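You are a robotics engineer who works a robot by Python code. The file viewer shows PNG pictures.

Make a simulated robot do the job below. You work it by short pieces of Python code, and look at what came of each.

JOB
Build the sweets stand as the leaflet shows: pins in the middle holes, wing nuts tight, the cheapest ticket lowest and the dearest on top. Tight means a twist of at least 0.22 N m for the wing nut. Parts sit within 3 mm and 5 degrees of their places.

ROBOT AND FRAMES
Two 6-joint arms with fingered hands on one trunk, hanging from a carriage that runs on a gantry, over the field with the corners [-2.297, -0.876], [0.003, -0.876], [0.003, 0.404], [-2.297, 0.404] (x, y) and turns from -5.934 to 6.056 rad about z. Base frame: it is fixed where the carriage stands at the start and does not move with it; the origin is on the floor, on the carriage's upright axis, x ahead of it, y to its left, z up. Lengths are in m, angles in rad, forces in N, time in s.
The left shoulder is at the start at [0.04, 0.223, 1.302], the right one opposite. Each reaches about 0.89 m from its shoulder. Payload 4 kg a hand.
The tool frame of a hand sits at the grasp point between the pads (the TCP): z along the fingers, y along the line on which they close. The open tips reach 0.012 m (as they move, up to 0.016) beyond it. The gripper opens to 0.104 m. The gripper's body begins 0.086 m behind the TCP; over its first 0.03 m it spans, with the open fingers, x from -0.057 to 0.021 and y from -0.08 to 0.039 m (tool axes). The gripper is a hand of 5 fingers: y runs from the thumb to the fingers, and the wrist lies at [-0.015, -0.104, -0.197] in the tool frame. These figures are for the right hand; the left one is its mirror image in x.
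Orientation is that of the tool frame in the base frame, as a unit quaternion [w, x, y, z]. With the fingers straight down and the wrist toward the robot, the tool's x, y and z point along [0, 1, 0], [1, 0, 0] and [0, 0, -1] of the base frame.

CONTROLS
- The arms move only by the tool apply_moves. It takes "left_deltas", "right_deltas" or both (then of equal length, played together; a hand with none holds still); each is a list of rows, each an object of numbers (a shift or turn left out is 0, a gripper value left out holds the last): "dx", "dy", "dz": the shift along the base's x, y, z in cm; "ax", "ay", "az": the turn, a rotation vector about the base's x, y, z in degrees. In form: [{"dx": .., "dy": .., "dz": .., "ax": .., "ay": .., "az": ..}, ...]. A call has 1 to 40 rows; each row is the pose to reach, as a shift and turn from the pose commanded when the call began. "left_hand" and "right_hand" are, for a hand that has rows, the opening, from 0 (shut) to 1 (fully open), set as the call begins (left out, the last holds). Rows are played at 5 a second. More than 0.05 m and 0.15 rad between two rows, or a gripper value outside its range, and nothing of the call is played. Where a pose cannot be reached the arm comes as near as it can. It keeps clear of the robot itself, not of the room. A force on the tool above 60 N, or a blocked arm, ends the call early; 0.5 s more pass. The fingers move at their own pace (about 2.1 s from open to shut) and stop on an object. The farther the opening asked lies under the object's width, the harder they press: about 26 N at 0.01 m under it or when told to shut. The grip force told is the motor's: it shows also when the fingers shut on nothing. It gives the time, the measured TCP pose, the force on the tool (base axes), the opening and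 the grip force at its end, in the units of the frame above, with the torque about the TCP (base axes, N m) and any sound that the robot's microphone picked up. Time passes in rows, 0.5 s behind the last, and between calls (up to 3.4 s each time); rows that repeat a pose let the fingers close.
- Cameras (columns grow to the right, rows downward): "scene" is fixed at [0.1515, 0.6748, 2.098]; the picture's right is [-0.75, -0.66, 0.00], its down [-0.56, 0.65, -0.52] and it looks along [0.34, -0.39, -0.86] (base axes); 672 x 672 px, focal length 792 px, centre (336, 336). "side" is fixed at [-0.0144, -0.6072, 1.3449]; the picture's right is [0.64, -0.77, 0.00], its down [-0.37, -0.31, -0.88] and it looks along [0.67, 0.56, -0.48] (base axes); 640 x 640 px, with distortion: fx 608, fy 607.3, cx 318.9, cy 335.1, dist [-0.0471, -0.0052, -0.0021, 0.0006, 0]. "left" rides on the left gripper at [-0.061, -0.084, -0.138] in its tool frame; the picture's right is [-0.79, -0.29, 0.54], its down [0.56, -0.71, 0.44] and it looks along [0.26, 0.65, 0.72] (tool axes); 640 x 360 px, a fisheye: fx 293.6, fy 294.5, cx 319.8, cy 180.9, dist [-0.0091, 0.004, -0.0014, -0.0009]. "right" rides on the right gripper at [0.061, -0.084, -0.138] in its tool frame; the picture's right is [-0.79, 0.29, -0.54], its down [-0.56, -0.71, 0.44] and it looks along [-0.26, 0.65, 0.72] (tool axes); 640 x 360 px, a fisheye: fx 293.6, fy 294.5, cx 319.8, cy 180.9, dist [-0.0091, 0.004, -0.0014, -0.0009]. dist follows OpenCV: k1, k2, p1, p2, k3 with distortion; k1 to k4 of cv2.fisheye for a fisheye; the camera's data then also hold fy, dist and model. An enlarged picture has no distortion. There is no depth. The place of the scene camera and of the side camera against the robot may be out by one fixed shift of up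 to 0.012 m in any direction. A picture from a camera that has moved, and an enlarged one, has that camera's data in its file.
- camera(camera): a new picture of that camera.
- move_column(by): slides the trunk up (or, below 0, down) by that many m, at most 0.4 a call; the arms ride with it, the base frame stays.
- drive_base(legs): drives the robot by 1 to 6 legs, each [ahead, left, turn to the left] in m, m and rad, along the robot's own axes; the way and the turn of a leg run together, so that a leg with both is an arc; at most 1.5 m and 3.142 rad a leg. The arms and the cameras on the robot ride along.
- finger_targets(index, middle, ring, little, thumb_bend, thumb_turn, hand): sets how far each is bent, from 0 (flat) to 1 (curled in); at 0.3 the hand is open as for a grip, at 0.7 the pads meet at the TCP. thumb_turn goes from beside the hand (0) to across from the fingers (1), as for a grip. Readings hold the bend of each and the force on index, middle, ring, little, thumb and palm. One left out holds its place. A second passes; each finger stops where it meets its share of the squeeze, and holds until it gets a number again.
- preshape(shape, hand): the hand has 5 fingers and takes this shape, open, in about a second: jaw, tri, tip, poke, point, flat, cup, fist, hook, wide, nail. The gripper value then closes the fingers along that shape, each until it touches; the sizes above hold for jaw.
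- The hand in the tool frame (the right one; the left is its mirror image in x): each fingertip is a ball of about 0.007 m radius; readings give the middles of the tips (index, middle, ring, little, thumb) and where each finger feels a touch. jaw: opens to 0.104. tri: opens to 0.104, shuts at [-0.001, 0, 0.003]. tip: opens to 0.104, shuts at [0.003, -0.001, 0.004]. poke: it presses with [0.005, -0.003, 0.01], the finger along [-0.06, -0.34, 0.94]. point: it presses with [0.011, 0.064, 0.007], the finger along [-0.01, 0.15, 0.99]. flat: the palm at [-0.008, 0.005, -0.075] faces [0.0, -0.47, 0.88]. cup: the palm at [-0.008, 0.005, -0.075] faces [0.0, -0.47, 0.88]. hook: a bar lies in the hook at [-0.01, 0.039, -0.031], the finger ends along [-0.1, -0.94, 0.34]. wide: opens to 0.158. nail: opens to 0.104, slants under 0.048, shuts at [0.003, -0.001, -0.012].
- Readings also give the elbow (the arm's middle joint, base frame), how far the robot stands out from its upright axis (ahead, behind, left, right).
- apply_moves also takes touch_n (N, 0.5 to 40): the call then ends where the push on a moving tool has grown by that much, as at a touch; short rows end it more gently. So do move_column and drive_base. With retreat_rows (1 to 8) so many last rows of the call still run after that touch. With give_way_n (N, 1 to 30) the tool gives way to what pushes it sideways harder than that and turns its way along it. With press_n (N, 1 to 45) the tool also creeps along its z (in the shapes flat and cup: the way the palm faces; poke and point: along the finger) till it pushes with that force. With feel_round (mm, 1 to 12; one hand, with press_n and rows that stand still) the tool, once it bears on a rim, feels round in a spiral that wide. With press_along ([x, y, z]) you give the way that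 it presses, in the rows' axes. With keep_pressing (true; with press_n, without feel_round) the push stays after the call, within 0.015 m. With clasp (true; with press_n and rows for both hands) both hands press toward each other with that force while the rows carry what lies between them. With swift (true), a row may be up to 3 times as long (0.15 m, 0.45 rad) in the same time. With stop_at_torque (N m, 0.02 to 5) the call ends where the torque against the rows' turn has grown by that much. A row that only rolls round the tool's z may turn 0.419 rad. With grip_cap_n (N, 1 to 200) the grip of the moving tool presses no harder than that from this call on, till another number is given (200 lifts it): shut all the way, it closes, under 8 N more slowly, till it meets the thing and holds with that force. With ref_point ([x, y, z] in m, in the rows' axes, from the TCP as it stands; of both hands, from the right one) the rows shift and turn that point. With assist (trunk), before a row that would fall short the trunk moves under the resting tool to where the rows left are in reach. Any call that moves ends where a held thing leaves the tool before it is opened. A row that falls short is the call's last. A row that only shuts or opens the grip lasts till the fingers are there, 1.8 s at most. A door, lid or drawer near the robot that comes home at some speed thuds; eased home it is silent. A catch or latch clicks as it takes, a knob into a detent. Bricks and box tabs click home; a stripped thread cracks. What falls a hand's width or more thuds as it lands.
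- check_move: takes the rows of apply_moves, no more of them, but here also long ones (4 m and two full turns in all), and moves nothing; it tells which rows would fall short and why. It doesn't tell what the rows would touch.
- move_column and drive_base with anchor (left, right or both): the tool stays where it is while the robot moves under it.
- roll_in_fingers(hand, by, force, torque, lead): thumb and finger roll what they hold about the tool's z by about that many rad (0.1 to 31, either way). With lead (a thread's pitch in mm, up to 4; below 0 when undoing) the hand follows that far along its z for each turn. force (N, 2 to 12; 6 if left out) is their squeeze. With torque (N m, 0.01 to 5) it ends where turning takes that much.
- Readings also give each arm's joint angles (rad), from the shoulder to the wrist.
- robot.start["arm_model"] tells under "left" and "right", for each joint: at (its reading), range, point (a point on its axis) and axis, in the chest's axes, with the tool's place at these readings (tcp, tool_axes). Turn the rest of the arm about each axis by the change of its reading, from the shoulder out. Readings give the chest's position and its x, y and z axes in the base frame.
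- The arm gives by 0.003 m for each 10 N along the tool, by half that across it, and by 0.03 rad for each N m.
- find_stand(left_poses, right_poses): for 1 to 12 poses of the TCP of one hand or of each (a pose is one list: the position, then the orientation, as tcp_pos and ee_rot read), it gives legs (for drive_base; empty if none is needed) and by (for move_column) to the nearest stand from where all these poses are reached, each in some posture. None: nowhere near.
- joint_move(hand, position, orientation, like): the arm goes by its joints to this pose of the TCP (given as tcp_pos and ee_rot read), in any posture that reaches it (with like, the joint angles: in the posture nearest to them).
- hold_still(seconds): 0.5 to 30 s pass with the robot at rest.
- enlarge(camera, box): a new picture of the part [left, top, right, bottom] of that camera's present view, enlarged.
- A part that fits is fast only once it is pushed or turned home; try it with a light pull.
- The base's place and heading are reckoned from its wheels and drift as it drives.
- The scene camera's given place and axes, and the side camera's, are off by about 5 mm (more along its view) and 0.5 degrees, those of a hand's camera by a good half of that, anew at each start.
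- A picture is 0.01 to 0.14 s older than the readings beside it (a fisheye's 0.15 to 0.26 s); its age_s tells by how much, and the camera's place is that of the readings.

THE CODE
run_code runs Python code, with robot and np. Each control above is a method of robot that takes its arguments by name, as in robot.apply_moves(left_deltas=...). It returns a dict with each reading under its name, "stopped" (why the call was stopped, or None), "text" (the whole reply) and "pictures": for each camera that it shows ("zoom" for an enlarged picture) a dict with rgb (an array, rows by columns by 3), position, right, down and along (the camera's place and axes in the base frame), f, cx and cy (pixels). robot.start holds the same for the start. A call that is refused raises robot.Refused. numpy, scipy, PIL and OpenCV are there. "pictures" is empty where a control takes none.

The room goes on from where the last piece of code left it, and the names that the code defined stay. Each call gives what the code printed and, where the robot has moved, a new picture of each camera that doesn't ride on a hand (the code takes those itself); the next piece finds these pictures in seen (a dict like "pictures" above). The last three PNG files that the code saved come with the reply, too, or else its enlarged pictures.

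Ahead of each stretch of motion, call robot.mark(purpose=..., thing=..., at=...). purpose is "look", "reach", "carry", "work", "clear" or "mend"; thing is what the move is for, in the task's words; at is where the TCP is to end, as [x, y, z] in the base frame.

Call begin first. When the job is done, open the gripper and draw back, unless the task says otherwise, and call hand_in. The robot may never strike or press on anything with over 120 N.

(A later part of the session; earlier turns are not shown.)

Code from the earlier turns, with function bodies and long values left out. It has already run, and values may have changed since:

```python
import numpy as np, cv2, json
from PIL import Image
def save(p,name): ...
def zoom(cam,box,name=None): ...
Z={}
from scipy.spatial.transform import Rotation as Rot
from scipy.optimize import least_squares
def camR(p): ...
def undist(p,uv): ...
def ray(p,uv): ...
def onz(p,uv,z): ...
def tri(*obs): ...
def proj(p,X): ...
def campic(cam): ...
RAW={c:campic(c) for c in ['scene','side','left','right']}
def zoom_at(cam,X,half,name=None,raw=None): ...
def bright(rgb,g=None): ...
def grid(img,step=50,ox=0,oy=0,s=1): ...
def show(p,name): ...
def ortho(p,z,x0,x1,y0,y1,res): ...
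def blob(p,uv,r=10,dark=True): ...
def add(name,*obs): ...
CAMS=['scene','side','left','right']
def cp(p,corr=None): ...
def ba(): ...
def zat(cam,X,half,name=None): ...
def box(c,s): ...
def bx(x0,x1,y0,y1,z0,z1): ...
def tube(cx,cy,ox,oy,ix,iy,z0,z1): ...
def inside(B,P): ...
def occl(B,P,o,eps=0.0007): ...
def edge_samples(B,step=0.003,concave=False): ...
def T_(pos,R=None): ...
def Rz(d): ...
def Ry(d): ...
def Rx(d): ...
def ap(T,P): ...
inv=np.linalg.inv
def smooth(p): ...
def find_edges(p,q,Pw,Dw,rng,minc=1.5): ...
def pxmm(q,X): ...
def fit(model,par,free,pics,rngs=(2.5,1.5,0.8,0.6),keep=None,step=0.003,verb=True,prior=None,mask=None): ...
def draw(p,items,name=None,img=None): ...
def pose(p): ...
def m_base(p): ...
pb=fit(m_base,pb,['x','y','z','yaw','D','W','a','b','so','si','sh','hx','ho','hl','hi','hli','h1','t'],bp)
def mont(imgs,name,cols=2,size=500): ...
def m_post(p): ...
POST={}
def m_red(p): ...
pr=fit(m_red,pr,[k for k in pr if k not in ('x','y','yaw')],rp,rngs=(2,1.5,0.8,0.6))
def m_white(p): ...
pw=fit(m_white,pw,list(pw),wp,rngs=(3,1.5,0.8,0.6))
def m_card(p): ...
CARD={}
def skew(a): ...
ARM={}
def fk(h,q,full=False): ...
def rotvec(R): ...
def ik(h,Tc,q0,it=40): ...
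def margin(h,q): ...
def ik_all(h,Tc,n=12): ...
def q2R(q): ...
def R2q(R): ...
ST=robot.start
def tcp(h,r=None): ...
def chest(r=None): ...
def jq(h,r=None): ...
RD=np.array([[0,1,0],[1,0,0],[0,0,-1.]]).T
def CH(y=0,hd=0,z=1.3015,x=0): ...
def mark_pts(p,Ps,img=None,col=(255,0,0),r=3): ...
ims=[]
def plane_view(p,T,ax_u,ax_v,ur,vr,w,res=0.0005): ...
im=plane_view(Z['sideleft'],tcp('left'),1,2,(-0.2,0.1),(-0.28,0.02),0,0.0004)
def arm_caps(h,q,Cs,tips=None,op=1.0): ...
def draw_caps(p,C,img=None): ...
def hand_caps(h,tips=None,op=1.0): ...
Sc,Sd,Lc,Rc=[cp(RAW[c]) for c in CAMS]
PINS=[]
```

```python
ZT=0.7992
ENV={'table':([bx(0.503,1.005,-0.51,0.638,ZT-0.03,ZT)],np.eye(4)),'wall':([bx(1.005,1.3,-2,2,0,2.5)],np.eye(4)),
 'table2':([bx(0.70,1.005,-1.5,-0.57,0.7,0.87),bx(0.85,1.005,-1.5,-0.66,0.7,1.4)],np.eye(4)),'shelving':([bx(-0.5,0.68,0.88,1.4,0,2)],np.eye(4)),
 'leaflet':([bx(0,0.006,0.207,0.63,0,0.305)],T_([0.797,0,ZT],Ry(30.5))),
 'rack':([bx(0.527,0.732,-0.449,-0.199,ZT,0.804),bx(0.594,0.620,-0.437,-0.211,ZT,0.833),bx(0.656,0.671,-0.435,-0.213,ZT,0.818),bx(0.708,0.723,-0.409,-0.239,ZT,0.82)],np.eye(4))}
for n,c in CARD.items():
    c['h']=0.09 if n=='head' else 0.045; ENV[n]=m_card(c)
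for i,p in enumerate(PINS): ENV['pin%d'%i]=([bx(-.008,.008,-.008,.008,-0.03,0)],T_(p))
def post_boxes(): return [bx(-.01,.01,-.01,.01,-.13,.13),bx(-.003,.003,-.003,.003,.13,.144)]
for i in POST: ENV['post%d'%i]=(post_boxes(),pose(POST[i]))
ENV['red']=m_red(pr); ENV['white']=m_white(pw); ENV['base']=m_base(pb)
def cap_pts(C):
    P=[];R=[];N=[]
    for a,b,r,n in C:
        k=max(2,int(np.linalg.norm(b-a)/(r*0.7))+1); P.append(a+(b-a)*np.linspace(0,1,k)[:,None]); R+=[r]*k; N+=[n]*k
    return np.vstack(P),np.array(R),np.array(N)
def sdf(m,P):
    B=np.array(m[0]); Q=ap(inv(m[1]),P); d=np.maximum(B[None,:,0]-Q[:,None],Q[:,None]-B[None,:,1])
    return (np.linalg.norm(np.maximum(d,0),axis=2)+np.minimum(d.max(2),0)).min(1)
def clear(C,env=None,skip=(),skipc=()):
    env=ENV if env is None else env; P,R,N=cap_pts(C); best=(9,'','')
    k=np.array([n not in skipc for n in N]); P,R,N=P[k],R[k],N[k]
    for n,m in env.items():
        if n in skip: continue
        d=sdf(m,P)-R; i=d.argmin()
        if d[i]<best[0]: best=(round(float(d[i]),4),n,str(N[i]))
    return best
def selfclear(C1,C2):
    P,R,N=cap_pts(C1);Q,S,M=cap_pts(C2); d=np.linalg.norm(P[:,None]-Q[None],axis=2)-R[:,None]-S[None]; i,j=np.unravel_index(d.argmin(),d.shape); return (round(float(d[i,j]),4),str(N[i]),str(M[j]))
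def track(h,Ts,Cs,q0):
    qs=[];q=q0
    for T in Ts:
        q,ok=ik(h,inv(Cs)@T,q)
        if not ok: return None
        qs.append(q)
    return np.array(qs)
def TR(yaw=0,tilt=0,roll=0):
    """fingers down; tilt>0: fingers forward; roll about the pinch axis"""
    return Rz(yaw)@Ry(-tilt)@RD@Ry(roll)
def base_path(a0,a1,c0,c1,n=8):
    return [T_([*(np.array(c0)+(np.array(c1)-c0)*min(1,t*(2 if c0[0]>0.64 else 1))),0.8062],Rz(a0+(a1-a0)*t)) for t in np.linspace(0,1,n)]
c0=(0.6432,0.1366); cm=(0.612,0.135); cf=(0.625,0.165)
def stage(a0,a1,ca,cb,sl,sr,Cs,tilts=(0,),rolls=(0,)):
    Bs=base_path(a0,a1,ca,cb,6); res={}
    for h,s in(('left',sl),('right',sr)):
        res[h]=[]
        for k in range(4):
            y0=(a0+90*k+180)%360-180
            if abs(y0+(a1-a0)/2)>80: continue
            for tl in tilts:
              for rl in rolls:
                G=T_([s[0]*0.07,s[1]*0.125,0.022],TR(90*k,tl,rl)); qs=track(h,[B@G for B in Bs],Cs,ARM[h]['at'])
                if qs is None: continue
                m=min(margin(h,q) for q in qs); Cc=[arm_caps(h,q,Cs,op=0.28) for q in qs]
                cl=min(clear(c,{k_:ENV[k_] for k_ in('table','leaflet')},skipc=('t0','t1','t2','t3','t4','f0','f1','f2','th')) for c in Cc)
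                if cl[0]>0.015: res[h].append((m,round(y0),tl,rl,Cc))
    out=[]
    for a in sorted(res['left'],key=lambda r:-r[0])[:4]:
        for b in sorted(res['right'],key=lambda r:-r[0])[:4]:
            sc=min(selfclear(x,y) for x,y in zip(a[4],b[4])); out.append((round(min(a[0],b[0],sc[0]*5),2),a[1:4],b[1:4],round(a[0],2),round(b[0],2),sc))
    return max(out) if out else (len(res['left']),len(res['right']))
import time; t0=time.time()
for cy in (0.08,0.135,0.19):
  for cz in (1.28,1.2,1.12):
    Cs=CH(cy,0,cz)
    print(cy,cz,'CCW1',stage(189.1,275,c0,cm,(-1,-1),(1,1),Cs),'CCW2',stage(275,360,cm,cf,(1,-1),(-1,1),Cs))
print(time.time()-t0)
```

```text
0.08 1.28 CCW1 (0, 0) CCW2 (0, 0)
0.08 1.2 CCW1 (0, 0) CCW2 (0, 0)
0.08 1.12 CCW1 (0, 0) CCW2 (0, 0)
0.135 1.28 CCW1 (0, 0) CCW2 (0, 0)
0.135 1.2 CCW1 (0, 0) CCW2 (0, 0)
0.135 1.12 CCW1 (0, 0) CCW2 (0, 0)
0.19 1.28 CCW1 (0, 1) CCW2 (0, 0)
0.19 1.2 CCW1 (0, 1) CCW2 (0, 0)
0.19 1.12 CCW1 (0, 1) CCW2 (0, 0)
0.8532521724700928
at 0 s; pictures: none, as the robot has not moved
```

```python
Cs=CH(0.135,0,1.2)
for h,s,k in(('left',(-1,-1),1),('left',(-1,-1),2),('right',(1,1),1),('right',(1,1),2)):
    print(h,k); q=ARM[h]['at']
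    for B in base_path(189.1,275,c0,cm,6):
        T=B@T_([s[0]*0.07,s[1]*0.125,0.022],TR(90*k)); q,ok=ik(h,inv(Cs)@T,q); print(T[:3,3],ok,q,clear(arm_caps(h,q,Cs,op=.28),{k_:ENV[k_] for k_ in('table','leaflet')},skipc=('t0','t1','t2','t3','t4','f0','f1','f2','th')))
t0=time.time()
for cy in (0.08,0.135,0.19):
  for cz in (1.3,1.2):
    Cs=CH(cy,0,cz); kw=dict(tilts=(-10,0,12,25),rolls=(-25,0,25))
    print(cy,cz,'CCW1',stage(189.1,275,c0,cm,(-1,-1),(1,1),Cs,**kw),'CCW2',stage(275,360,cm,cf,(1,-1),(-1,1),Cs,**kw))
print(time.time()-t0)
```

```text
left 1
[0.6925 0.2711 0.8282] False [ 1.2608 -0.0473  0.2168  0.6237 -1.368  -1.4582] (0.0485, 'table', 'f3')
[0.6381 0.279  0.8282] False [ 2.9671 -0.0279  0.0349  0.9533 -1.3505 -3.002 ] (0.5574, 'table', 'upper')
[0.5831 0.2742 0.8282] False [ 2.9671 -0.0921  0.0349  1.0887 -1.7024 -3.002 ] (0.5574, 'table', 'upper')
[0.5374 0.2573 0.8282] False [ 2.9671  0.1526  0.0349  2.7864 -2.0071 -3.002 ] (0.5574, 'table', 'upper')
[0.5046 0.2298 0.8282] False [ 2.9671  0.2766  0.0349  1.3215 -2.0071 -3.002 ] (0.5574, 'table', 'upper')
[0.4814 0.1938 0.8282] False [ 2.7248  0.154   0.4349 -0.9862  2.0071 -2.0176] (0.5574, 'table', 'upper')
left 2
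[0.6925 0.2711 0.8282] True [ 0.7114 -0.2942  1.0792 -0.4207 -1.1889  0.3149] (0.0465, 'table', 'f3')
[0.6381 0.279  0.8282] True [ 0.5612 -0.3788  1.2779 -0.6756 -1.3073  0.5661] (0.0465, 'table', 'f3')
[0.5831 0.2742 0.8282] False [ 0.4432 -0.4014  1.3961 -0.9307 -1.4131  0.8117] (0.0478, 'table', 'f3')
[0.5374 0.2573 0.8282] False [ 0.3721 -0.4014  1.4363 -1.1594 -1.5324  1.0709] (0.0558, 'table', 'f3')
[0.5046 0.2298 0.8282] False [ 0.3576 -0.4014  1.3975 -1.3181 -1.6908  1.3582] (0.0746, 'table', 'f3')
[0.4814 0.1938 0.8282] False [ 0.3907 -0.4014  1.3018 -1.3699 -1.8899  1.6759] (0.0745, 'table', 'wh')
right 1
[0.5939 0.0021 0.8282] False [ 0.6756 -0.4014  0.9752 -1.0073 -1.7276  1.57  ] (0.0455, 'table', 'f3')
[ 0.6233 -0.0071  0.8282] False [ 0.6661 -0.4014  1.0164 -0.9573 -1.5485  1.2916] (0.0461, 'table', 'f3')
[ 0.6534 -0.0036  0.8282] True [ 0.6813 -0.3925  1.0202 -0.8533 -1.3858  1.0231] (0.0465, 'table', 'f3')
[0.6866 0.0127 0.8282] True [ 0.7386 -0.364   0.9522 -0.7045 -1.2363  0.7652] (0.0465, 'table', 'f3')
[0.7194 0.0402 0.8282] True [ 0.8409 -0.3407  0.8011 -0.5244 -1.091   0.5081] (0.0465, 'table', 'f3')
[0.7426 0.0762 0.8282] True [ 0.978  -0.3285  0.5792 -0.3187 -0.9493  0.2298] (0.0465, 'table', 'f3')
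right 2
[0.5939 0.0021 0.8282] True [ 0.4288 -0.3409  1.6116 -0.2416 -1.4006 -0.1575] (0.0465, 'table', 'f3')
[ 0.6233 -0.0071  0.8282] True [ 0.54   -0.2069  1.4986  0.0636 -1.4466 -0.3948] (0.0465, 'table', 'f3')
[ 0.6534 -0.0036  0.8282] True [ 0.6884 -0.1274  1.281   0.3033 -1.4651 -0.6559] (0.0465, 'table', 'f3')
[0.6866 0.0127 0.8282] True [ 0.9207 -0.0984  0.8736  0.4736 -1.4289 -0.9702] (0.0465, 'table', 'f3')
[0.7194 0.0402 0.8282] False [ 1.334  -0.1043  0.0736  0.5951 -1.2288 -1.3882] (0.0524, 'table', 'f3')
[0.7426 0.0762 0.8282] False [ 1.3494 -0.1407  0.0736  0.5638 -1.3653 -1.5626] (0.0598, 'table', 'f3')
0.08 1.3 CCW1 (0, 0) CCW2 (3, 0)
0.08 1.2 CCW1 (0, 0) CCW2 (0, 0)
0.135 1.3 CCW1 (0, 0) CCW2 (0, 0)
0.135 1.2 CCW1 (0, 0) CCW2 (0, 0)
0.19 1.3 CCW1 (0, 4) CCW2 (0, 1)
0.19 1.2 CCW1 (0, 2) CCW2 (0, 0)
8.148722410202026
at 0 s; pictures: none, as the robot has not moved
```

```python
TH=np.array([0,-0.0587,0.002])
def peg_pose(B,s,R,dz=0): 
    X=ap(B,[s[0]*0.07,s[1]*0.125,0.035-0.007+dz]); return T_(X-R@TH,R)
def stage_peg(a0,a1,ca,cb,sl,sr,Cs,yaws=(0,20,40,60),tilt=21):
    Bs=base_path(a0,a1,ca,cb,6); res={}
    for h,s,sg in(('left',sl,-1),('right',sr,1)):
        res[h]=[]
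        for y0 in yaws:
          for y1 in yaws:
            qs=track(h,[peg_pose(B,s,TR(sg*(y0+(y1-y0)*t),tilt)) for B,t in zip(Bs,np.linspace(0,1,6))],Cs,ARM[h]['at'])
            if qs is None: continue
            m=min(margin(h,q) for q in qs); Cc=[arm_caps(h,q,Cs) for q in qs]
            cl=min(clear(c,{k_:ENV[k_] for k_ in('table','leaflet','red')},skipc=('t4','th')) for c in Cc)
            if cl[0]>0.015: res[h].append((m,y0,y1,cl,Cc))
    out=[]
    for a in sorted(res['left'],key=lambda r:-r[0])[:6]:
        for b in sorted(res['right'],key=lambda r:-r[0])[:6]:
            sc=min(selfclear(x,y) for x,y in zip(a[4],b[4])); out.append((round(float(min(a[0],b[0],sc[0]*5)),2),a[1:4],b[1:4],round(float(a[0]),2),round(float(b[0]),2),sc))
    return max(out) if out else (len(res['left']),len(res['right']))
for cy in (0.10,0.135):
  for cz in (1.3,1.22,1.14):
    Cs=CH(cy,0,cz)
    print(cy,cz,'\n CCW1',stage_peg(189.1,275,c0,cm,(-1,-1),(1,1),Cs),'\n CCW2',stage_peg(275,360,cm,cf,(1,-1),(-1,1),Cs))
def best(h,T,Cs,q0=None):
    q,ok=ik(h,inv(Cs)@T,ARM[h]['at'] if q0 is None else q0,60); return round(float(margin(h,q)),2) if ok else None
RP=Rx(-90)@RD
for cy in (0.05,0.10,0.135,0.17):
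  for cz in (1.3,1.22,1.14,1.06):
    Cs=CH(cy,0,cz)
    print(cy,cz,'pick',[best('left',T_([POST[i]['x'],POST[i]['y'],0.811],TR(POST[i]['yaw'])),Cs) for i in POST],'place',[best('left',T_([cf[0]+a,cf[1]+b,z],RP),Cs) for a,b in((.07,-.125),(-.07,-.125),(.07,.125),(-.07,.125)) for z in(0.936,0.99)])
```

```text
0.1 1.3 
 CCW1 (6, 0) 
 CCW2 (0, 0)
0.1 1.22 
 CCW1 (0.03, (60, 60, (0.0474, 'leaflet', 't3')), (60, 20, (0.0387, 'red', 't0')), 0.15, 0.03, (0.0591, 'f3', 'wh')) 
 CCW2 (0, 0)
0.1 1.14 
 CCW1 (0.11, (60, 60, (0.0472, 'leaflet', 't3')), (60, 40, (0.0377, 'red', 't1')), 0.11, 0.13, (0.0756, 't0', 't0')) 
 CCW2 (0, 0)
0.135 1.3 
 CCW1 (3, 0) 
 CCW2 (0, 0)
0.135 1.22 
 CCW1 (0.02, (60, 60, (0.0473, 'leaflet', 't3')), (60, 20, (0.0387, 'red', 't0')), 0.02, 0.12, (0.0676, 'f0', 'fore')) 
 CCW2 (0, 0)
0.135 1.14 
 CCW1 (0, 9) 
 CCW2 (0, 0)
0.05 1.3 pick [0.8, 0.7, 0.22, None] place [None, 0.33, 0.29, 0.25, None, None, 0.82, 0.85]
0.05 1.22 pick [0.76, 0.74, 0.6, None] place [0.32, 0.29, 0.23, 0.19, 0.28, 0.61, 0.87, 0.81]
0.05 1.14 pick [0.57, 0.58, 0.71, 0.14] place [0.28, 0.26, 0.17, 0.13, 0.7, 0.82, 0.75, 0.66]
0.05 1.06 pick [0.38, 0.39, 0.54, 0.34] place [0.25, 0.24, 0.12, 0.08, 0.83, 0.84, 0.62, 0.56]
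0.1 1.3 pick [0.69, 0.6, 0.4, None] place [None, 0.24, 0.17, 0.12, None, 0.33, 0.79, 0.83]
0.1 1.22 pick [0.7, 0.63, 0.6, None] place [0.23, 0.19, 0.09, 0.03, 0.52, 0.71, 0.85, 0.71]
0.1 1.14 pick [0.5, 0.54, 0.62, 0.37] place [0.18, 0.15, 0.0, None, 0.71, 0.73, 0.66, 0.56]
0.1 1.06 pick [0.29, 0.34, 0.5, 0.5] place [0.14, 0.12, None, None, 0.73, 0.74, 0.52, 0.47]
0.135 1.3 pick [0.61, 0.53, 0.47, None] place [None, 0.19, 0.09, 0.03, None, 0.46, 0.71, 0.74]
0.135 1.22 pick [0.65, 0.55, 0.54, 0.16] place [0.17, 0.13, None, None, 0.61, 0.64, 0.76, 0.66]
0.135 1.14 pick [0.45, 0.51, 0.55, 0.45] place [0.11, 0.08, None, None, 0.65, 0.65, 0.61, 0.51]
0.135 1.06 pick [0.24, 0.32, 0.47, 0.54] place [0.07, 0.05, None, None, 0.65, 0.66, 0.48, 0.43]
0.17 1.3 pick [0.52, 0.46, 0.46, None] place [None, 0.14, 0.02, None, None, 0.54, 0.63, 0.64]
0.17 1.22 pick [0.54, 0.46, 0.47, 0.25] place [0.11, 0.07, None, None, 0.57, 0.57, 0.65, 0.63]
0.17 1.14 pick [0.42, 0.47, 0.47, 0.48] place [0.05, 0.01, None, None, 0.57, 0.57, 0.57, 0.48]
0.17 1.06 pick [0.2, 0.3, 0.46, 0.48] place [0.0, None, None, None, 0.57, 0.57, 0.45, 0.4]
at 0 s; pictures: none, as the robot has not moved
```

```python
def ptips(h):
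    s=1 if h=='right' else -1
    return np.array([[0.011,0.0628,0.0],[-0.01,0.0,-0.04],[-0.026,0.0,-0.04],[-0.043,0.0,-0.05],[0.0,-0.01,-0.03]])*[s,1,1]
def peg_pose(h,B,s,R,dz=0): 
    X=ap(B,[s[0]*0.07,s[1]*0.125,0.035-0.007+dz]); return T_(X-R@ptips(h)[0],R)
def stage_peg(a0,a1,ca,cb,sl,sr,Cs,yaws=(20,40,60),tilt=4):
    Bs=base_path(a0,a1,ca,cb,6); res={}
    for h,s,sg in(('left',sl,-1),('right',sr,1)):
        res[h]=[]
        for y0 in yaws:
          for y1 in yaws:
            qs=track(h,[peg_pose(h,B,s,TR(sg*(y0+(y1-y0)*t),tilt)) for B,t in zip(Bs,np.linspace(0,1,6))],Cs,ARM[h]['at'])
            if qs is None: continue
            m=min(margin(h,q) for q in qs); Cc=[arm_caps(h,q,Cs,tips=ptips(h)) for q in qs]
            cl=min(clear(c,{k_:ENV[k_] for k_ in('table','leaflet','red')},skipc=('t0',)) for c in Cc)
            if cl[0]>0.012: res[h].append((m,y0,y1,cl,Cc))
    out=[]
    for a in sorted(res['left'],key=lambda r:-r[0])[:6]:
        for b in sorted(res['right'],key=lambda r:-r[0])[:6]:
            sc=min(selfclear(x,y) for x,y in zip(a[4],b[4])); out.append((round(float(min(a[0],b[0],sc[0]*5)),2),a[1:4],b[1:4],round(float(a[0]),2),round(float(b[0]),2),sc))
    return max(out) if out else (len(res['left']),len(res['right']))
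for cy in (0.07,0.10,0.135):
  for cz in (1.3,1.22,1.14):
    Cs=CH(cy,0,cz)
    print(cy,cz,'\n CCW1',stage_peg(189.1,275,c0,cm,(-1,-1),(1,1),Cs),'\n CCW2',stage_peg(275,360,cm,cf,(1,-1),(-1,1),Cs))
```

```text
0.07 1.3 
 CCW1 (0.16, (40, 60, (0.041, 'table', 'f0')), (60, 40, (0.041, 'table', 'f0')), 0.46, 0.16, (0.2151, 'f0', 'cam')) 
 CCW2 (0, 0)
0.07 1.22 
 CCW1 (0.13, (60, 60, (0.041, 'table', 'f0')), (60, 40, (0.041, 'table', 'f0')), 0.27, 0.13, (0.2151, 'f0', 'cam')) 
 CCW2 (0, 0)
0.07 1.14 
 CCW1 (0.09, (60, 40, (0.041, 'table', 'f0')), (60, 60, (0.041, 'table', 'f0')), 0.09, 0.18, (0.2355, 'f0', 'elbow')) 
 CCW2 (0, 0)
0.1 1.3 
 CCW1 (0.2, (60, 60, (0.041, 'table', 'f0')), (60, 40, (0.041, 'table', 'f0')), 0.22, 0.2, (0.2151, 'f0', 'cam')) 
 CCW2 (0, 0)
0.1 1.22 
 CCW1 (0.18, (60, 60, (0.041, 'table', 'f0')), (60, 40, (0.041, 'table', 'f0')), 0.23, 0.18, (0.2059, 'f0', 'elbow')) 
 CCW2 (0, 0)
0.1 1.14 
 CCW1 (0.08, (60, 40, (0.041, 'table', 'f0')), (60, 60, (0.041, 'table', 'f0')), 0.08, 0.18, (0.226, 'f0', 'elbow')) 
 CCW2 (0, 0)
0.135 1.3 
 CCW1 (0.24, (60, 60, (0.041, 'table', 'f0')), (60, 40, (0.041, 'table', 'f0')), 0.24, 0.26, (0.2151, 'f0', 'cam')) 
 CCW2 (0, 0)
0.135 1.22 
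 CCW1 (0.2, (60, 60, (0.041, 'table', 'f0')), (60, 40, (0.041, 'table', 'f0')), 0.2, 0.24, (0.1968, 'f0', 'elbow')) 
 CCW2 (0, 0)
0.135 1.14 
 CCW1 (0, 9) 
 CCW2 (0, 0)
at 0 s; pictures: none, as the robot has not moved
```

```python
for cy in (0.08,0.10,0.12,0.135):
  for cz in (1.3,1.26,1.22):
    Cs=CH(cy,0,cz)
    print(cy,cz,'\n CCW1',stage_peg(189.1,275,c0,cm,(-1,-1),(1,1),Cs,yaws=(25,40,50,60)),'\n CCW2',stage_peg(275,360,cm,cf,(-1,1),(1,-1),Cs,yaws=(25,40,50,60)))
```

```text
0.08 1.3 
 CCW1 (0.17, (50, 60, (0.041, 'table', 'f0')), (60, 40, (0.041, 'table', 'f0')), 0.43, 0.17, (0.2151, 'f0', 'cam')) 
 CCW2 (0.14, (40, 60, (0.041, 'table', 'f0')), (60, 60, (0.041, 'table', 'f0')), 0.39, 0.14, (0.243, 'cam', 'f0'))
0.08 1.26 
 CCW1 (0.19, (60, 50, (0.041, 'table', 'f0')), (60, 50, (0.041, 'table', 'f0')), 0.37, 0.19, (0.2429, 'f0', 'cam')) 
 CCW2 (0.11, (50, 60, (0.041, 'table', 'f0')), (60, 60, (0.041, 'table', 'f0')), 0.42, 0.11, (0.2536, 'elbow', 'f0'))
0.08 1.22 
 CCW1 (0.2, (60, 50, (0.041, 'table', 'f0')), (60, 50, (0.041, 'table', 'f0')), 0.3, 0.2, (0.2336, 'f0', 'elbow')) 
 CCW2 (0.09, (50, 60, (0.041, 'table', 'f0')), (60, 60, (0.041, 'table', 'f0')), 0.39, 0.09, (0.2394, 'elbow', 'f0'))
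0.1 1.3 
 CCW1 (0.2, (50, 60, (0.041, 'table', 'f0')), (60, 40, (0.041, 'table', 'f0')), 0.36, 0.2, (0.2151, 'f0', 'cam')) 
 CCW2 (0.2, (40, 60, (0.041, 'table', 'f0')), (60, 60, (0.041, 'table', 'f0')), 0.35, 0.2, (0.243, 'cam', 'f0'))
0.1 1.26 
 CCW1 (0.23, (60, 60, (0.041, 'table', 'f0')), (60, 50, (0.041, 'table', 'f0')), 0.33, 0.23, (0.2431, 'f0', 'cam')) 
 CCW2 (0.18, (50, 60, (0.041, 'table', 'f0')), (60, 60, (0.041, 'table', 'f0')), 0.39, 0.18, (0.2571, 'elbow', 'f0'))
0.1 1.22 
 CCW1 (0.23, (60, 50, (0.041, 'table', 'f0')), (60, 50, (0.041, 'table', 'f0')), 0.27, 0.23, (0.2273, 'f0', 'elbow')) 
 CCW2 (0.16, (50, 60, (0.041, 'table', 'f0')), (60, 60, (0.041, 'table', 'f0')), 0.37, 0.16, (0.243, 'elbow', 'f0'))
0.12 1.3 
 CCW1 (0.24, (60, 60, (0.041, 'table', 'f0')), (60, 40, (0.041, 'table', 'f0')), 0.28, 0.24, (0.2151, 'f0', 'cam')) 
 CCW2 (0.27, (40, 60, (0.041, 'table', 'f0')), (60, 60, (0.041, 'table', 'f0')), 0.32, 0.27, (0.243, 'cam', 'f0'))
0.12 1.26 
 CCW1 (0.26, (60, 60, (0.041, 'table', 'f0')), (60, 50, (0.041, 'table', 'f0')), 0.28, 0.26, (0.2426, 'f0', 'elbow')) 
 CCW2 (0.25, (50, 60, (0.041, 'table', 'f0')), (60, 60, (0.041, 'table', 'f0')), 0.36, 0.25, (0.261, 'elbow', 'f0'))
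0.12 1.22 
 CCW1 (0.21, (60, 60, (0.041, 'table', 'f0')), (60, 50, (0.041, 'table', 'f0')), 0.21, 0.27, (0.2228, 'f0', 'elbow')) 
 CCW2 (0.22, (50, 60, (0.041, 'table', 'f0')), (60, 60, (0.041, 'table', 'f0')), 0.35, 0.22, (0.2469, 'elbow', 'f0'))
0.135 1.3 
 CCW1 (0.24, (60, 60, (0.041, 'table', 'f0')), (60, 40, (0.041, 'table', 'f0')), 0.24, 0.26, (0.2151, 'f0', 'cam')) 
 CCW2 (0.29, (40, 60, (0.041, 'table', 'f0')), (60, 60, (0.041, 'table', 'f0')), 0.29, 0.32, (0.243, 'cam', 'f0'))
0.135 1.26 
 CCW1 (0.22, (60, 60, (0.041, 'table', 'f0')), (60, 50, (0.041, 'table', 'f0')), 0.22, 0.27, (0.2385, 'f0', 'elbow')) 
 CCW2 (0.31, (50, 60, (0.041, 'table', 'f0')), (60, 60, (0.041, 'table', 'f0')), 0.33, 0.31, (0.2642, 'elbow', 'f0'))
0.135 1.22 
 CCW1 (0.2, (60, 60, (0.041, 'table', 'f0')), (60, 50, (0.041, 'table', 'f0')), 0.2, 0.29, (0.219, 'f0', 'elbow')) 
 CCW2 (0.23, (50, 60, (0.041, 'table', 'f0')), (60, 60, (0.041, 'table', 'f0')), 0.33, 0.23, (0.25, 'elbow', 'f0'))
at 0 s; pictures: none, as the robot has not moved
```

```python
OFF=np.eye(4)   # world <- reported base frame
def upd(r):
    global ST
    if 'left_tcp_pos' in r: ST=r
    return r
def W(h): return OFF@tcp(h)
def Wch(): return OFF@chest()
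def rep(r,hs=('left','right'),tips=False):
    print('t',r.get('t'),'stopped:',r['stopped'])
    for h in hs:
        T=OFF@tcp(h,r); print(' ',h,T[:3,3],'F',r[h+'_force'],'M',r[h+'_wrist_torque'],'w',r[h+'_width'],'grip',r[h+'_grip_force'],r[h+'_shape'],'ff',r[h+'_finger forces'])
        if tips: print('   tips',r[h+'_fingertips'],'bend',r[h+'_bend'])
    known=('left_','right_','t:','trunk','robot x','stands','chest')
    ex=[l for l in r['text'].split('\n') if not l.startswith(known) or 'touch' in l.split(':')[0]]
    if ex: print('  ',' | '.join(ex))
def interp(A,B,t): return T_(A[:3,3]*(1-t)+B[:3,3]*t,Rot.from_rotvec(t*rotvec(B[:3,:3]@A[:3,:3].T)).as_matrix()@A[:3,:3])
def seg_times(T0,wps,v=0.2,w=0.62):
    ts=[];A=T0
    for wp in wps:
        B,vv=(wp if isinstance(wp,tuple) else (wp,v))
        ts.append(max(np.linalg.norm(B[:3,3]-A[:3,3])/vv,np.linalg.norm(rotvec(B[:3,:3]@A[:3,:3].T))/w,1e-3)); A=B
    return np.array(ts)
def make_path(T0,wps,v=0.2,w=0.62,blend=0.6,ts=None):
    ts=seg_times(T0,wps,v,w) if ts is None else np.array(ts,float); K=[T0]+[wp[0] if isinstance(wp,tuple) else wp for wp in wps]; tk=np.r_[0,np.cumsum(ts)]
    def at(t):
        t=min(max(t,0),tk[-1]-1e-9); i=np.searchsorted(tk,t,side='right')-1; return interp(K[i],K[i+1],(t-tk[i])/ts[i])
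    n=max(1,int(np.ceil((tk[-1]+blend)/0.2-1e-6))); out=[]
    for k in range(1,n+1):
        t=k/n*(tk[-1]+blend); S=[at(t-blend*s) for s in np.linspace(0,1,9)]
        out.append(T_(np.mean([s[:3,3] for s in S],0),Rot.from_matrix([s[:3,:3] for s in S]).mean().as_matrix()))
    return out
def to_rows(T0,Ts):
    rows=[]; Ri=OFF[:3,:3].T
    for T in Ts:
        d=Ri@(T[:3,3]-T0[:3,3])*100; a=np.degrees(Ri@Rot.from_matrix(T[:3,:3]@T0[:3,:3].T).as_rotvec())
        rows.append(dict(zip(('dx','dy','dz','ax','ay','az'),[round(float(x),4) for x in (*d,*a)])))
    return rows
def box_pts(B,step=0.008):
    B=np.array(B); bi,ax,Wt=edge_samples(B,step); return B[bi,0]*(1-Wt)+B[bi,1]*Wt
def check(h,Ts,skip=(),skipc=(),tips=None,op=None,held=None,Cs=None,q0=None,verb=True,other=True,hskip=None):
    Cs=Wch() if Cs is None else Cs; q=jq(h) if q0 is None else q0; worst=(9,);mm=9; dq=0; wh=(9,); o='left' if h=='right' else 'right'; so=(9,)
    if tips is None and op is None: tips=ST[h+'_fingertips']
    Co=arm_caps(o,jq(o),Cs,ST[o+'_fingertips']); HP=box_pts(held[0]) if held else None
    for i,T in enumerate(Ts):
        q1,ok=ik(h,inv(Cs)@T,q,60)
        if not ok: print('  IK fails at row',i,'of',len(Ts),T[:3,3],q1); return None
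        dq=max(dq,np.abs(q1-q).max()); q=q1; mm=min(mm,margin(h,q)); C=arm_caps(h,q,Cs,tips,op if op is not None else 1)
        worst=min(worst,clear(C,skip=skip,skipc=skipc)+(i,))
        if other: so=min(so,selfclear(C,Co)+(i,))
        if held:
            P=ap(T@held[1],HP)
            for n,m in ENV.items():
                if n not in (skip if hskip is None else hskip): wh=min(wh,(round(float(sdf(m,P).min()),4),n,i))
    if verb: print(' ',h,len(Ts),'rows; margin %.2f maxdq %.2f'%(mm,dq),'clear',worst,'self',so,'held',wh,'q',np.round(q,2))
    return q
def go(L=None,R=None,T0=None,quiet=False,tips=False,**kw):
    P={h:p for h,p in(('left',L),('right',R)) if p is not None}; n=max(len(p) for p in P.values()); assert n<=40,n
    for h,p in P.items(): kw[h+'_deltas']=to_rows((T0 or {}).get(h,W(h)),list(p)+[p[-1]]*(n-len(p)))
    r=upd(robot.apply_moves(**kw))
    if not quiet: rep(r,list(P),tips)
    return r
def chk(L=None,R=None):
    P={h:p for h,p in(('left',L),('right',R)) if p is not None}; n=max(len(p) for p in P.values())
    print('  check_move:',robot.check_move(**{h+'_deltas':to_rows(W(h),list(p)+[p[-1]]*(n-len(p))) for h,p in P.items()})['text'][:600])
def mark(purpose,thing,T): robot.mark(purpose=purpose,thing=thing,at=[round(float(x),4) for x in ap(inv(OFF),T[:3,3] if np.ndim(T)==2 else T)])
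def sh(T,d): return T_(T[:3,3]+np.array(d,float),T[:3,:3])
def sht(T,d): return T@T_(d)
B0=pose(pb); YL,YR=-55,52
gl=peg_pose('left',B0,(-1,-1),TR(YL,4)); gr=peg_pose('right',B0,(1,1),TR(YR,4))
Cs=CH(0.115,0,1.3015); 
for h,g in(('left',gl),('right',gr)):
    T0=sh(W(h),[0,0.115,0]); p=make_path(T0,[sh(g,[0,0,0.09]),sh(g,[0,0,0.035])]); check(h,p,tips=ptips(h),Cs=Cs)
```

```text
left 13 rows; margin 0.40 maxdq 0.13 clear (0.0237, 'base', 't0', 12) self (0.336, 'upper', 'upper', 0) held (9,) q [ 0.76  0.08  0.96  0.67 -1.34 -1.03]
  right 12 rows; margin 0.22 maxdq 0.13 clear (0.0237, 'base', 't0', 11) self (0.336, 'upper', 'upper', 0) held (9,) q [ 0.37 -0.01  1.59  0.53 -1.49 -0.82]
at 0 s; pictures: none, as the robot has not moved
```

```python
mark('reach','base',sh(gl,[0,0,0.035]))
r=upd(robot.drive_base(legs=[[0,0.115,0]])); rep(r); print(r['robot x, y, heading'],r['chest position'],r['chest axes'])
for h in('left','right'):
    r=upd(robot.preshape(shape='point',hand=h)); rep(r,[h],True)
PTIP={h:np.array(ST[h+'_fingertips']) for h in ARM}
def peg_pose(h,B,s,R,dz=0): 
    X=ap(B,[s[0]*0.07,s[1]*0.125,0.035-0.007+dz]); return T_(X-R@PTIP[h][0],R)
gl=peg_pose('left',B0,(-1,-1),TR(YL,4)); gr=peg_pose('right',B0,(1,1),TR(YR,4))
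PL=make_path(W('left'),[sh(gl,[0,0,0.08]),(sh(gl,[0,0,0.03]),0.12)]); PR=make_path(W('right'),[sh(gr,[0,0,0.08]),(sh(gr,[0,0,0.03]),0.12)])
a=check('left',PL); b=check('right',PR); chk(PL,PR)
```

```text
t 1.5 stopped: None
  left [0.5929 0.539  1.0434] F [-0.1, -0.5, 0.2] M [-0.01, 0.02, -0.02] w 0.1037 grip 0.0 jaw ff [0.0, 0.0, 0.0, 0.0, 0.0, 0.0]
  right [ 0.5135 -0.2356  1.0435] F [-0.4, 0.8, 0.0] M [0.0, -0.03, -0.01] w 0.1035 grip 0.0 jaw ff [0.1, 0.0, 0.0, 0.1, 0.1, 0.0]
[-0.0011, 0.1152, -0.001] [0.0003, 0.1152, 1.3019] [[1.0, -0.0006, 0.0], [0.0006, 1.0, 0.0005], [0.0, -0.0005, 1.0]]
t 3.1 stopped: None
  left [0.5929 0.5386 1.0432] F [0.8, -0.3, 0.9] M [0.03, 0.02, 0.01] w 0.0 grip 0.1 point ff [0.1, 0.1, 0.1, 0.0, 0.0, 0.0]
   tips [[-0.0115, 0.0624, 0.0017], [0.01, -0.0081, -0.0521], [0.0264, -0.0107, -0.0573], [0.0418, -0.0123, -0.0604], [-0.0192, 0.0334, -0.0269]] bend [0.29, 0.96, 0.96, 0.95, 0.99, 0.85]
t 4.7 stopped: None
  right [ 0.5133 -0.236   1.0437] F [0.5, 0.0, -0.2] M [-0.01, 0.01, -0.01] w 0.0001 grip 0.0 point ff [0.0, 0.1, 0.0, 0.0, 0.0, 0.1]
   tips [[0.0114, 0.062, 0.0002], [-0.0102, -0.0072, -0.0548], [-0.0259, -0.0103, -0.0587], [-0.0421, -0.0129, -0.0605], [0.019, 0.0332, -0.0275]] bend [0.29, 0.98, 0.97, 0.95, 0.99, 0.85]
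  left 13 rows; margin 0.40 maxdq 0.14 clear (0.0191, 'base', 't0', 12) self (0.336, 'upper', 'upper', 0) held (9,) q [ 0.76  0.08  0.95  0.67 -1.32 -1.04]
  right 13 rows; margin 0.22 maxdq 0.13 clear (0.0191, 'base', 't0', 12) self (0.336, 'upper', 'upper', 0) held (9,) q [ 0.37 -0.02  1.58  0.53 -1.48 -0.83]
  check_move: every row is in reach
left fingertips at the last pose, as now bent (base frame): [[0.693, 0.27, 0.865], [0.667, 0.343, 0.918], [0.679, 0.355, 0.923], [0.691, 0.365, 0.927], [0.667, 0.294, 0.89]]
right fingertips at the last pose, as now bent (base frame): [[0.596, 0.001, 0.864], [0.567, -0.07, 0.914], [0.577, -0.082, 0.917], [0.588, -0.093, 0.92], [0.57, -0.019, 0.89]]
at 5 s; pictures: scene, side
```

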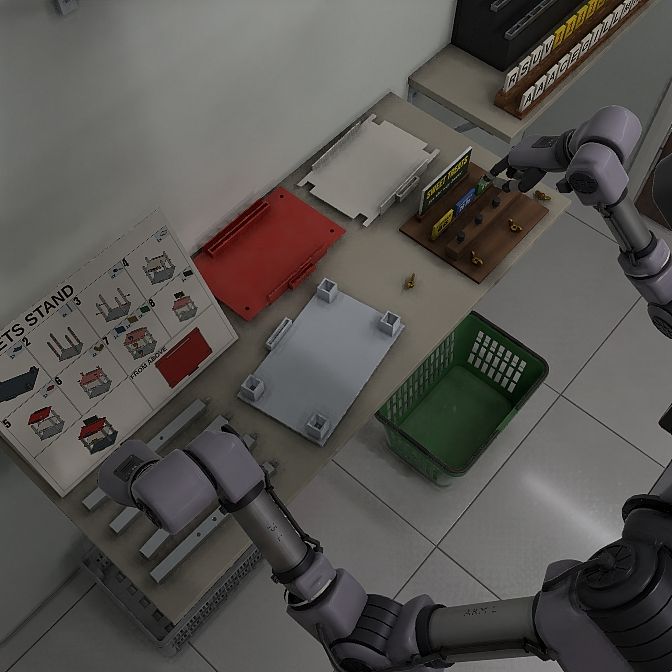

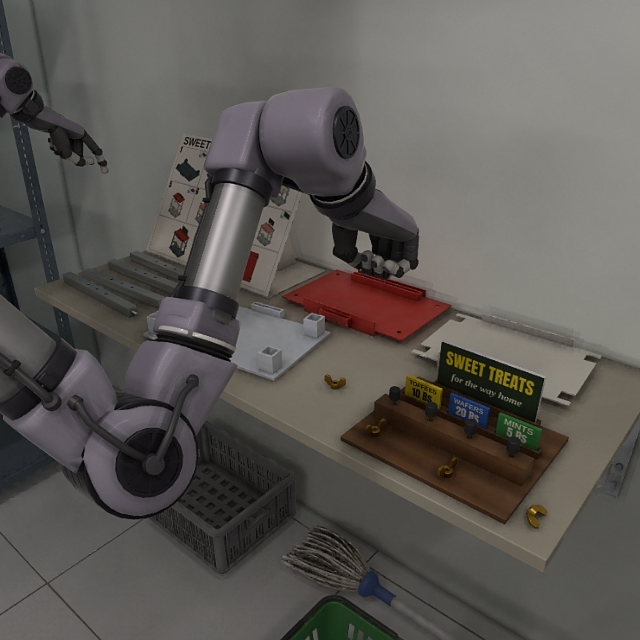

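```python
def camT(p): return T_(p['position'],camR(p))
for h in ARM:
    p=campic(h); print(h,ap(inv(tcp(h)),p['position']),ap(inv(tcp(h,robot.start)),RAW[h]['position']),np.degrees(rotvec((inv(tcp(h))@camT(p))[:3,:3]@(inv(tcp(h,robot.start))@camT(RAW[h]))[:3,:3].T)))
_cp0=cp
def cp(p,corr=None):
    if 'Tw' in p:
        q=dict(p); q['position']=p['Tw'][:3,3]; q['right'],q['down'],q['along']=p['Tw'][:3,:3].T; return q
    q=_cp0(p,corr)
    if p['cam'] in('left','right'):
        O=p.setdefault('OFF',OFF.copy()); q['position']=ap(O,q['position'])
        for k in('right','down','along'): q[k]=O[:3,:3]@q[k]
    return q
for p in list(Z.values())+list(RAW.values()): p['OFF']=np.eye(4)
def robot_mask(p,extra=0.002):
    q=cp(p); m=np.zeros(p['rgb'].shape[:2],np.uint8); r=p.get('st',ST); O=p.get('OFF',OFF)
    for h in ARM:
        Cs=O@tcp(h,r)@inv(fk(h,jq(h,r))); P,R,N=cap_pts(arm_caps(h,jq(h,r),Cs,r[h+'_fingertips']))
        k=((P-q['position'])@q['along']>0.02)&~((N=='cam')&(p['cam']==h))&~((p['cam']==h)&np.isin(N,['wrist','wh','fore']))
        for X,rr,uv in zip(P[k],R[k],proj(q,P[k])):
            if np.abs(uv).max()<20000: cv2.circle(m,(int(uv[0]),int(uv[1])),int(min(3000,(rr+extra)*1000*pxmm(q,X))),255,-1)
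    return m
def Z_(cam,X,half):
    z=zat(cam,X,half); z['st']=ST; z['OFF']=OFF.copy(); return z
def collect(p,q,models,rg,step,usemask=True,occ=()):
    out=[]; H,Wd=p['rgb'].shape[:2]
    if usemask and '_m' not in p: p['_m']=robot_mask(p)
    for mi,m in enumerate(models):
        B,T=np.array(m[0]),m[1]; bi,ax,Wt=edge_samples(B,step); P=B[bi,0]*(1-Wt)+B[bi,1]*Wt; Pw=ap(T,P)
        vis=((Pw-q['position'])@q['along']>0.01); uv=np.nan_to_num(proj(q,Pw)); vis&=(uv[:,0]>3)&(uv[:,0]<Wd-4)&(uv[:,1]>3)&(uv[:,1]<H-4)
        if len(m)>2 and m[2] is not None: vis&=m[2](P)
        idx=np.where(vis)[0]
        if usemask: idx=idx[p['_m'][uv[idx,1].astype(int),uv[idx,0].astype(int)]==0]
        for m2 in list(models)+list(occ):
            if len(idx): Ti=inv(m2[1]); idx=idx[~occl(np.array(m2[0]),ap(Ti,Pw[idx]),ap(Ti,q['position']))]
        if len(idx)<3: continue
        k=pxmm(q,Pw[idx].mean(0)); e,n,ok=find_edges(p,q,Pw[idx],T[:3,:3].T[ax[idx]],max(rg*k,1.5))
        if ok.sum(): out.append((mi,P[idx[ok]],e[ok],n[ok],k))
    return out
def dT(x,c): return T_(c+x[:3],Rot.from_rotvec(x[3:]).as_matrix())@T_(-c)
def setT(q,T): q=dict(q); q['position']=T[:3,3]; q['right'],q['down'],q['along']=T[:3,:3].T; return q
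def locate(pics,models,rngs=(3,1.5,0.8,0.6),step=0.003,sig=(0.003,0.01),occ=(),verb=True):
    """pose of one hand camera (all pics from the same place) against known models; sets Tw"""
    T0=camT(cp(pics[0])); c=np.mean([m[1][:3,3] for m in models],0); x=np.zeros(6)
    for rg in rngs:
        T=dT(x,T0[:3,3])@T0; D=[(p,collect(p,setT(p,T),models,rg,step,occ=occ)) for p in pics]
        def f(x):
            T=dT(x,T0[:3,3])@T0
            return np.concatenate([((proj(setT(p,T),ap(models[mi][1],P))-e)*n).sum(1)/k/0.25 for p,d in D for mi,P,e,n,k in d]+[x[:3]/sig[0],x[3:]/sig[1]])
        s=least_squares(f,x,loss='cauchy',f_scale=max(1,rg),x_scale=[.001]*3+[.003]*3,max_nfev=20); x=s.x
    T=dT(x,T0[:3,3])@T0
    for p in pics: p['Tw']=T
    if verb: print('  locate',pics[0]['cam'],'d mm',np.round(x[:3]*1000,2),'deg',np.round(np.degrees(x[3:]),2),'n',len(s.fun),'med %.2f'%(np.median(np.abs(s.fun))*0.25))
    return T
HE=[]  # (hand, reported camera pose, true camera pose, stand id)
STAND=1
def calib(h,targets,models,occ=(),**kw):
    pics=[Z_(h,X,half) for X,half in targets]; T=locate(pics,models,occ=occ,**kw); HE.append((h,camT(pics[0]),T,STAND,tcp(h))); return pics
lp=calib('left',[([0.63,0.22,0.82],0.12),([0.66,0.46,0.81],0.14)],[ENV[k] for k in('base','post1','post2','post3','post4')])
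rp_=calib('right',[([0.66,0.03,0.82],0.11),([0.68,-0.28,0.85],0.12)],[ENV[k] for k in('base','white','red')]+[m_card(CARD[n]) +(lambda P:P[:,2]>-0.028,) for n in CARD])
mont([draw(p,[ENV[k] for k in('base','post1','post2','post3','post4','white','red','head','yellow')]) for p in lp+rp_],'z1.png',2,600)
```

```text
left [-0.0621 -0.086  -0.1379] [-0.0625 -0.0852 -0.1386] [-0.0109  0.0623  0.0172]
right [ 0.0614 -0.0836 -0.137 ] [ 0.0623 -0.0825 -0.1391] [ 0.1333 -0.1237  0.0523]
  locate left d mm [ 1.83 -0.02  1.02] deg [0.02 0.01 0.  ] n 837 med 0.10
  locate right d mm [ 1.55 -0.02  1.03] deg [ 0.06 -0.14  0.03] n 676 med 0.09
at 5 s; pictures: z1.png
```

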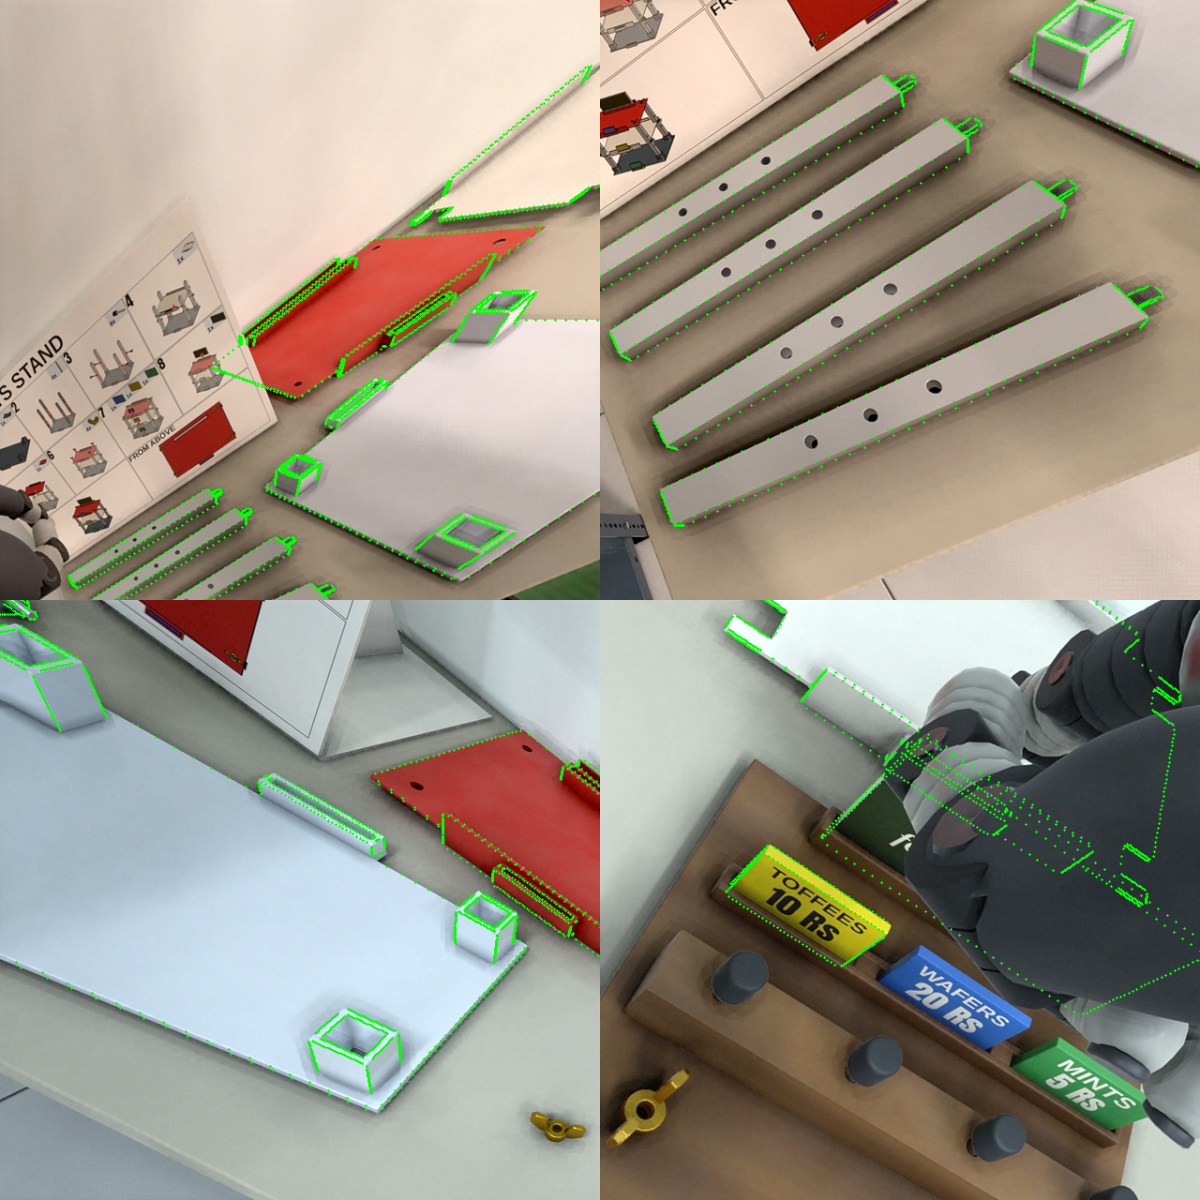

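```python
OFF=T_([0.0017,0,0.0005])
PL=make_path(W('left'),[sh(gl,[0,0,0.08]),(sh(gl,[0,0,0.025]),0.12)]); PR=make_path(W('right'),[sh(gr,[0,0,0.08]),(sh(gr,[0,0,0.025]),0.12)])
mark('reach','base',PL[-1])
r=go(PL,PR,tips=True)
ims=[]
for h,s in(('left',(-1,-1)),('right',(1,1))):
    X=ap(B0,[s[0]*0.07,s[1]*0.125,0.035]); print(h,'tip',ap(W(h),PTIP[h][0]),'socket',X)
    pics=calib(h,[(X,0.05),(B0[:3,3],0.12)],[ENV['base'],ENV['red']],occ=[ENV['leaflet']])
    ims.append(mark_pts(pics[0],[ap(W(h),PTIP[h][0])],draw(pics[0],[ENV['base']])))
    for c in('scene','side'):
        z=Z_(c,X+[0,0,0.015],0.04); ims.append(mark_pts(z,[ap(W(h),PTIP[h][0])],draw(z,[ENV['base']])))
mont(ims,'z1.png',3,500)
```

```text
t 8.0 stopped: None
  left [0.6643 0.3278 0.8563] F [0.1, -0.1, -0.7] M [0.0, 0.02, -0.02] w 0.0962 grip 0.1 point ff [0.0, 0.1, 0.1, 0.0, 0.1, 0.0]
   tips [[-0.0108, 0.0624, 0.0002], [0.0101, -0.0068, -0.0579], [0.0259, -0.0101, -0.0632], [0.0428, -0.0104, -0.0671], [-0.0182, 0.0308, -0.0266]] bend [0.29, 1.0, 1.0, 1.0, 0.99, 0.88]
  right [ 0.5657 -0.0539  0.8542] F [-0.6, -0.5, 0.4] M [-0.01, 0.0, -0.01] w 0.0001 grip 0.1 point ff [0.0, 0.0, 0.0, 0.0, 0.0, 0.0]
   tips [[0.0107, 0.0627, 0.0003], [-0.0099, -0.0064, -0.058], [-0.0257, -0.0085, -0.0629], [-0.0408, -0.0107, -0.0666], [0.0184, 0.0308, -0.0275]] bend [0.28, 1.0, 1.0, 1.0, 0.99, 0.87]
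   left joints allow a turn about the tool's z of: [0.349, -2.443] | right joints allow a turn about the tool's z of: [0.524, -1.571]
left tip [0.6912 0.2706 0.8603] socket [0.6926 0.2711 0.8415]
  locate left d mm [-0.32  1.26 -3.83] deg [-0.31 -0.01 -0.19] n 242 med 0.17
right tip [0.595  0.0017 0.8586] socket [0.5939 0.0021 0.8415]
  locate right d mm [0.57 0.27 0.58] deg [-0.03 -0.14 -0.08] n 300 med 0.06
at 8 s; pictures: scene, side, z1.png
```

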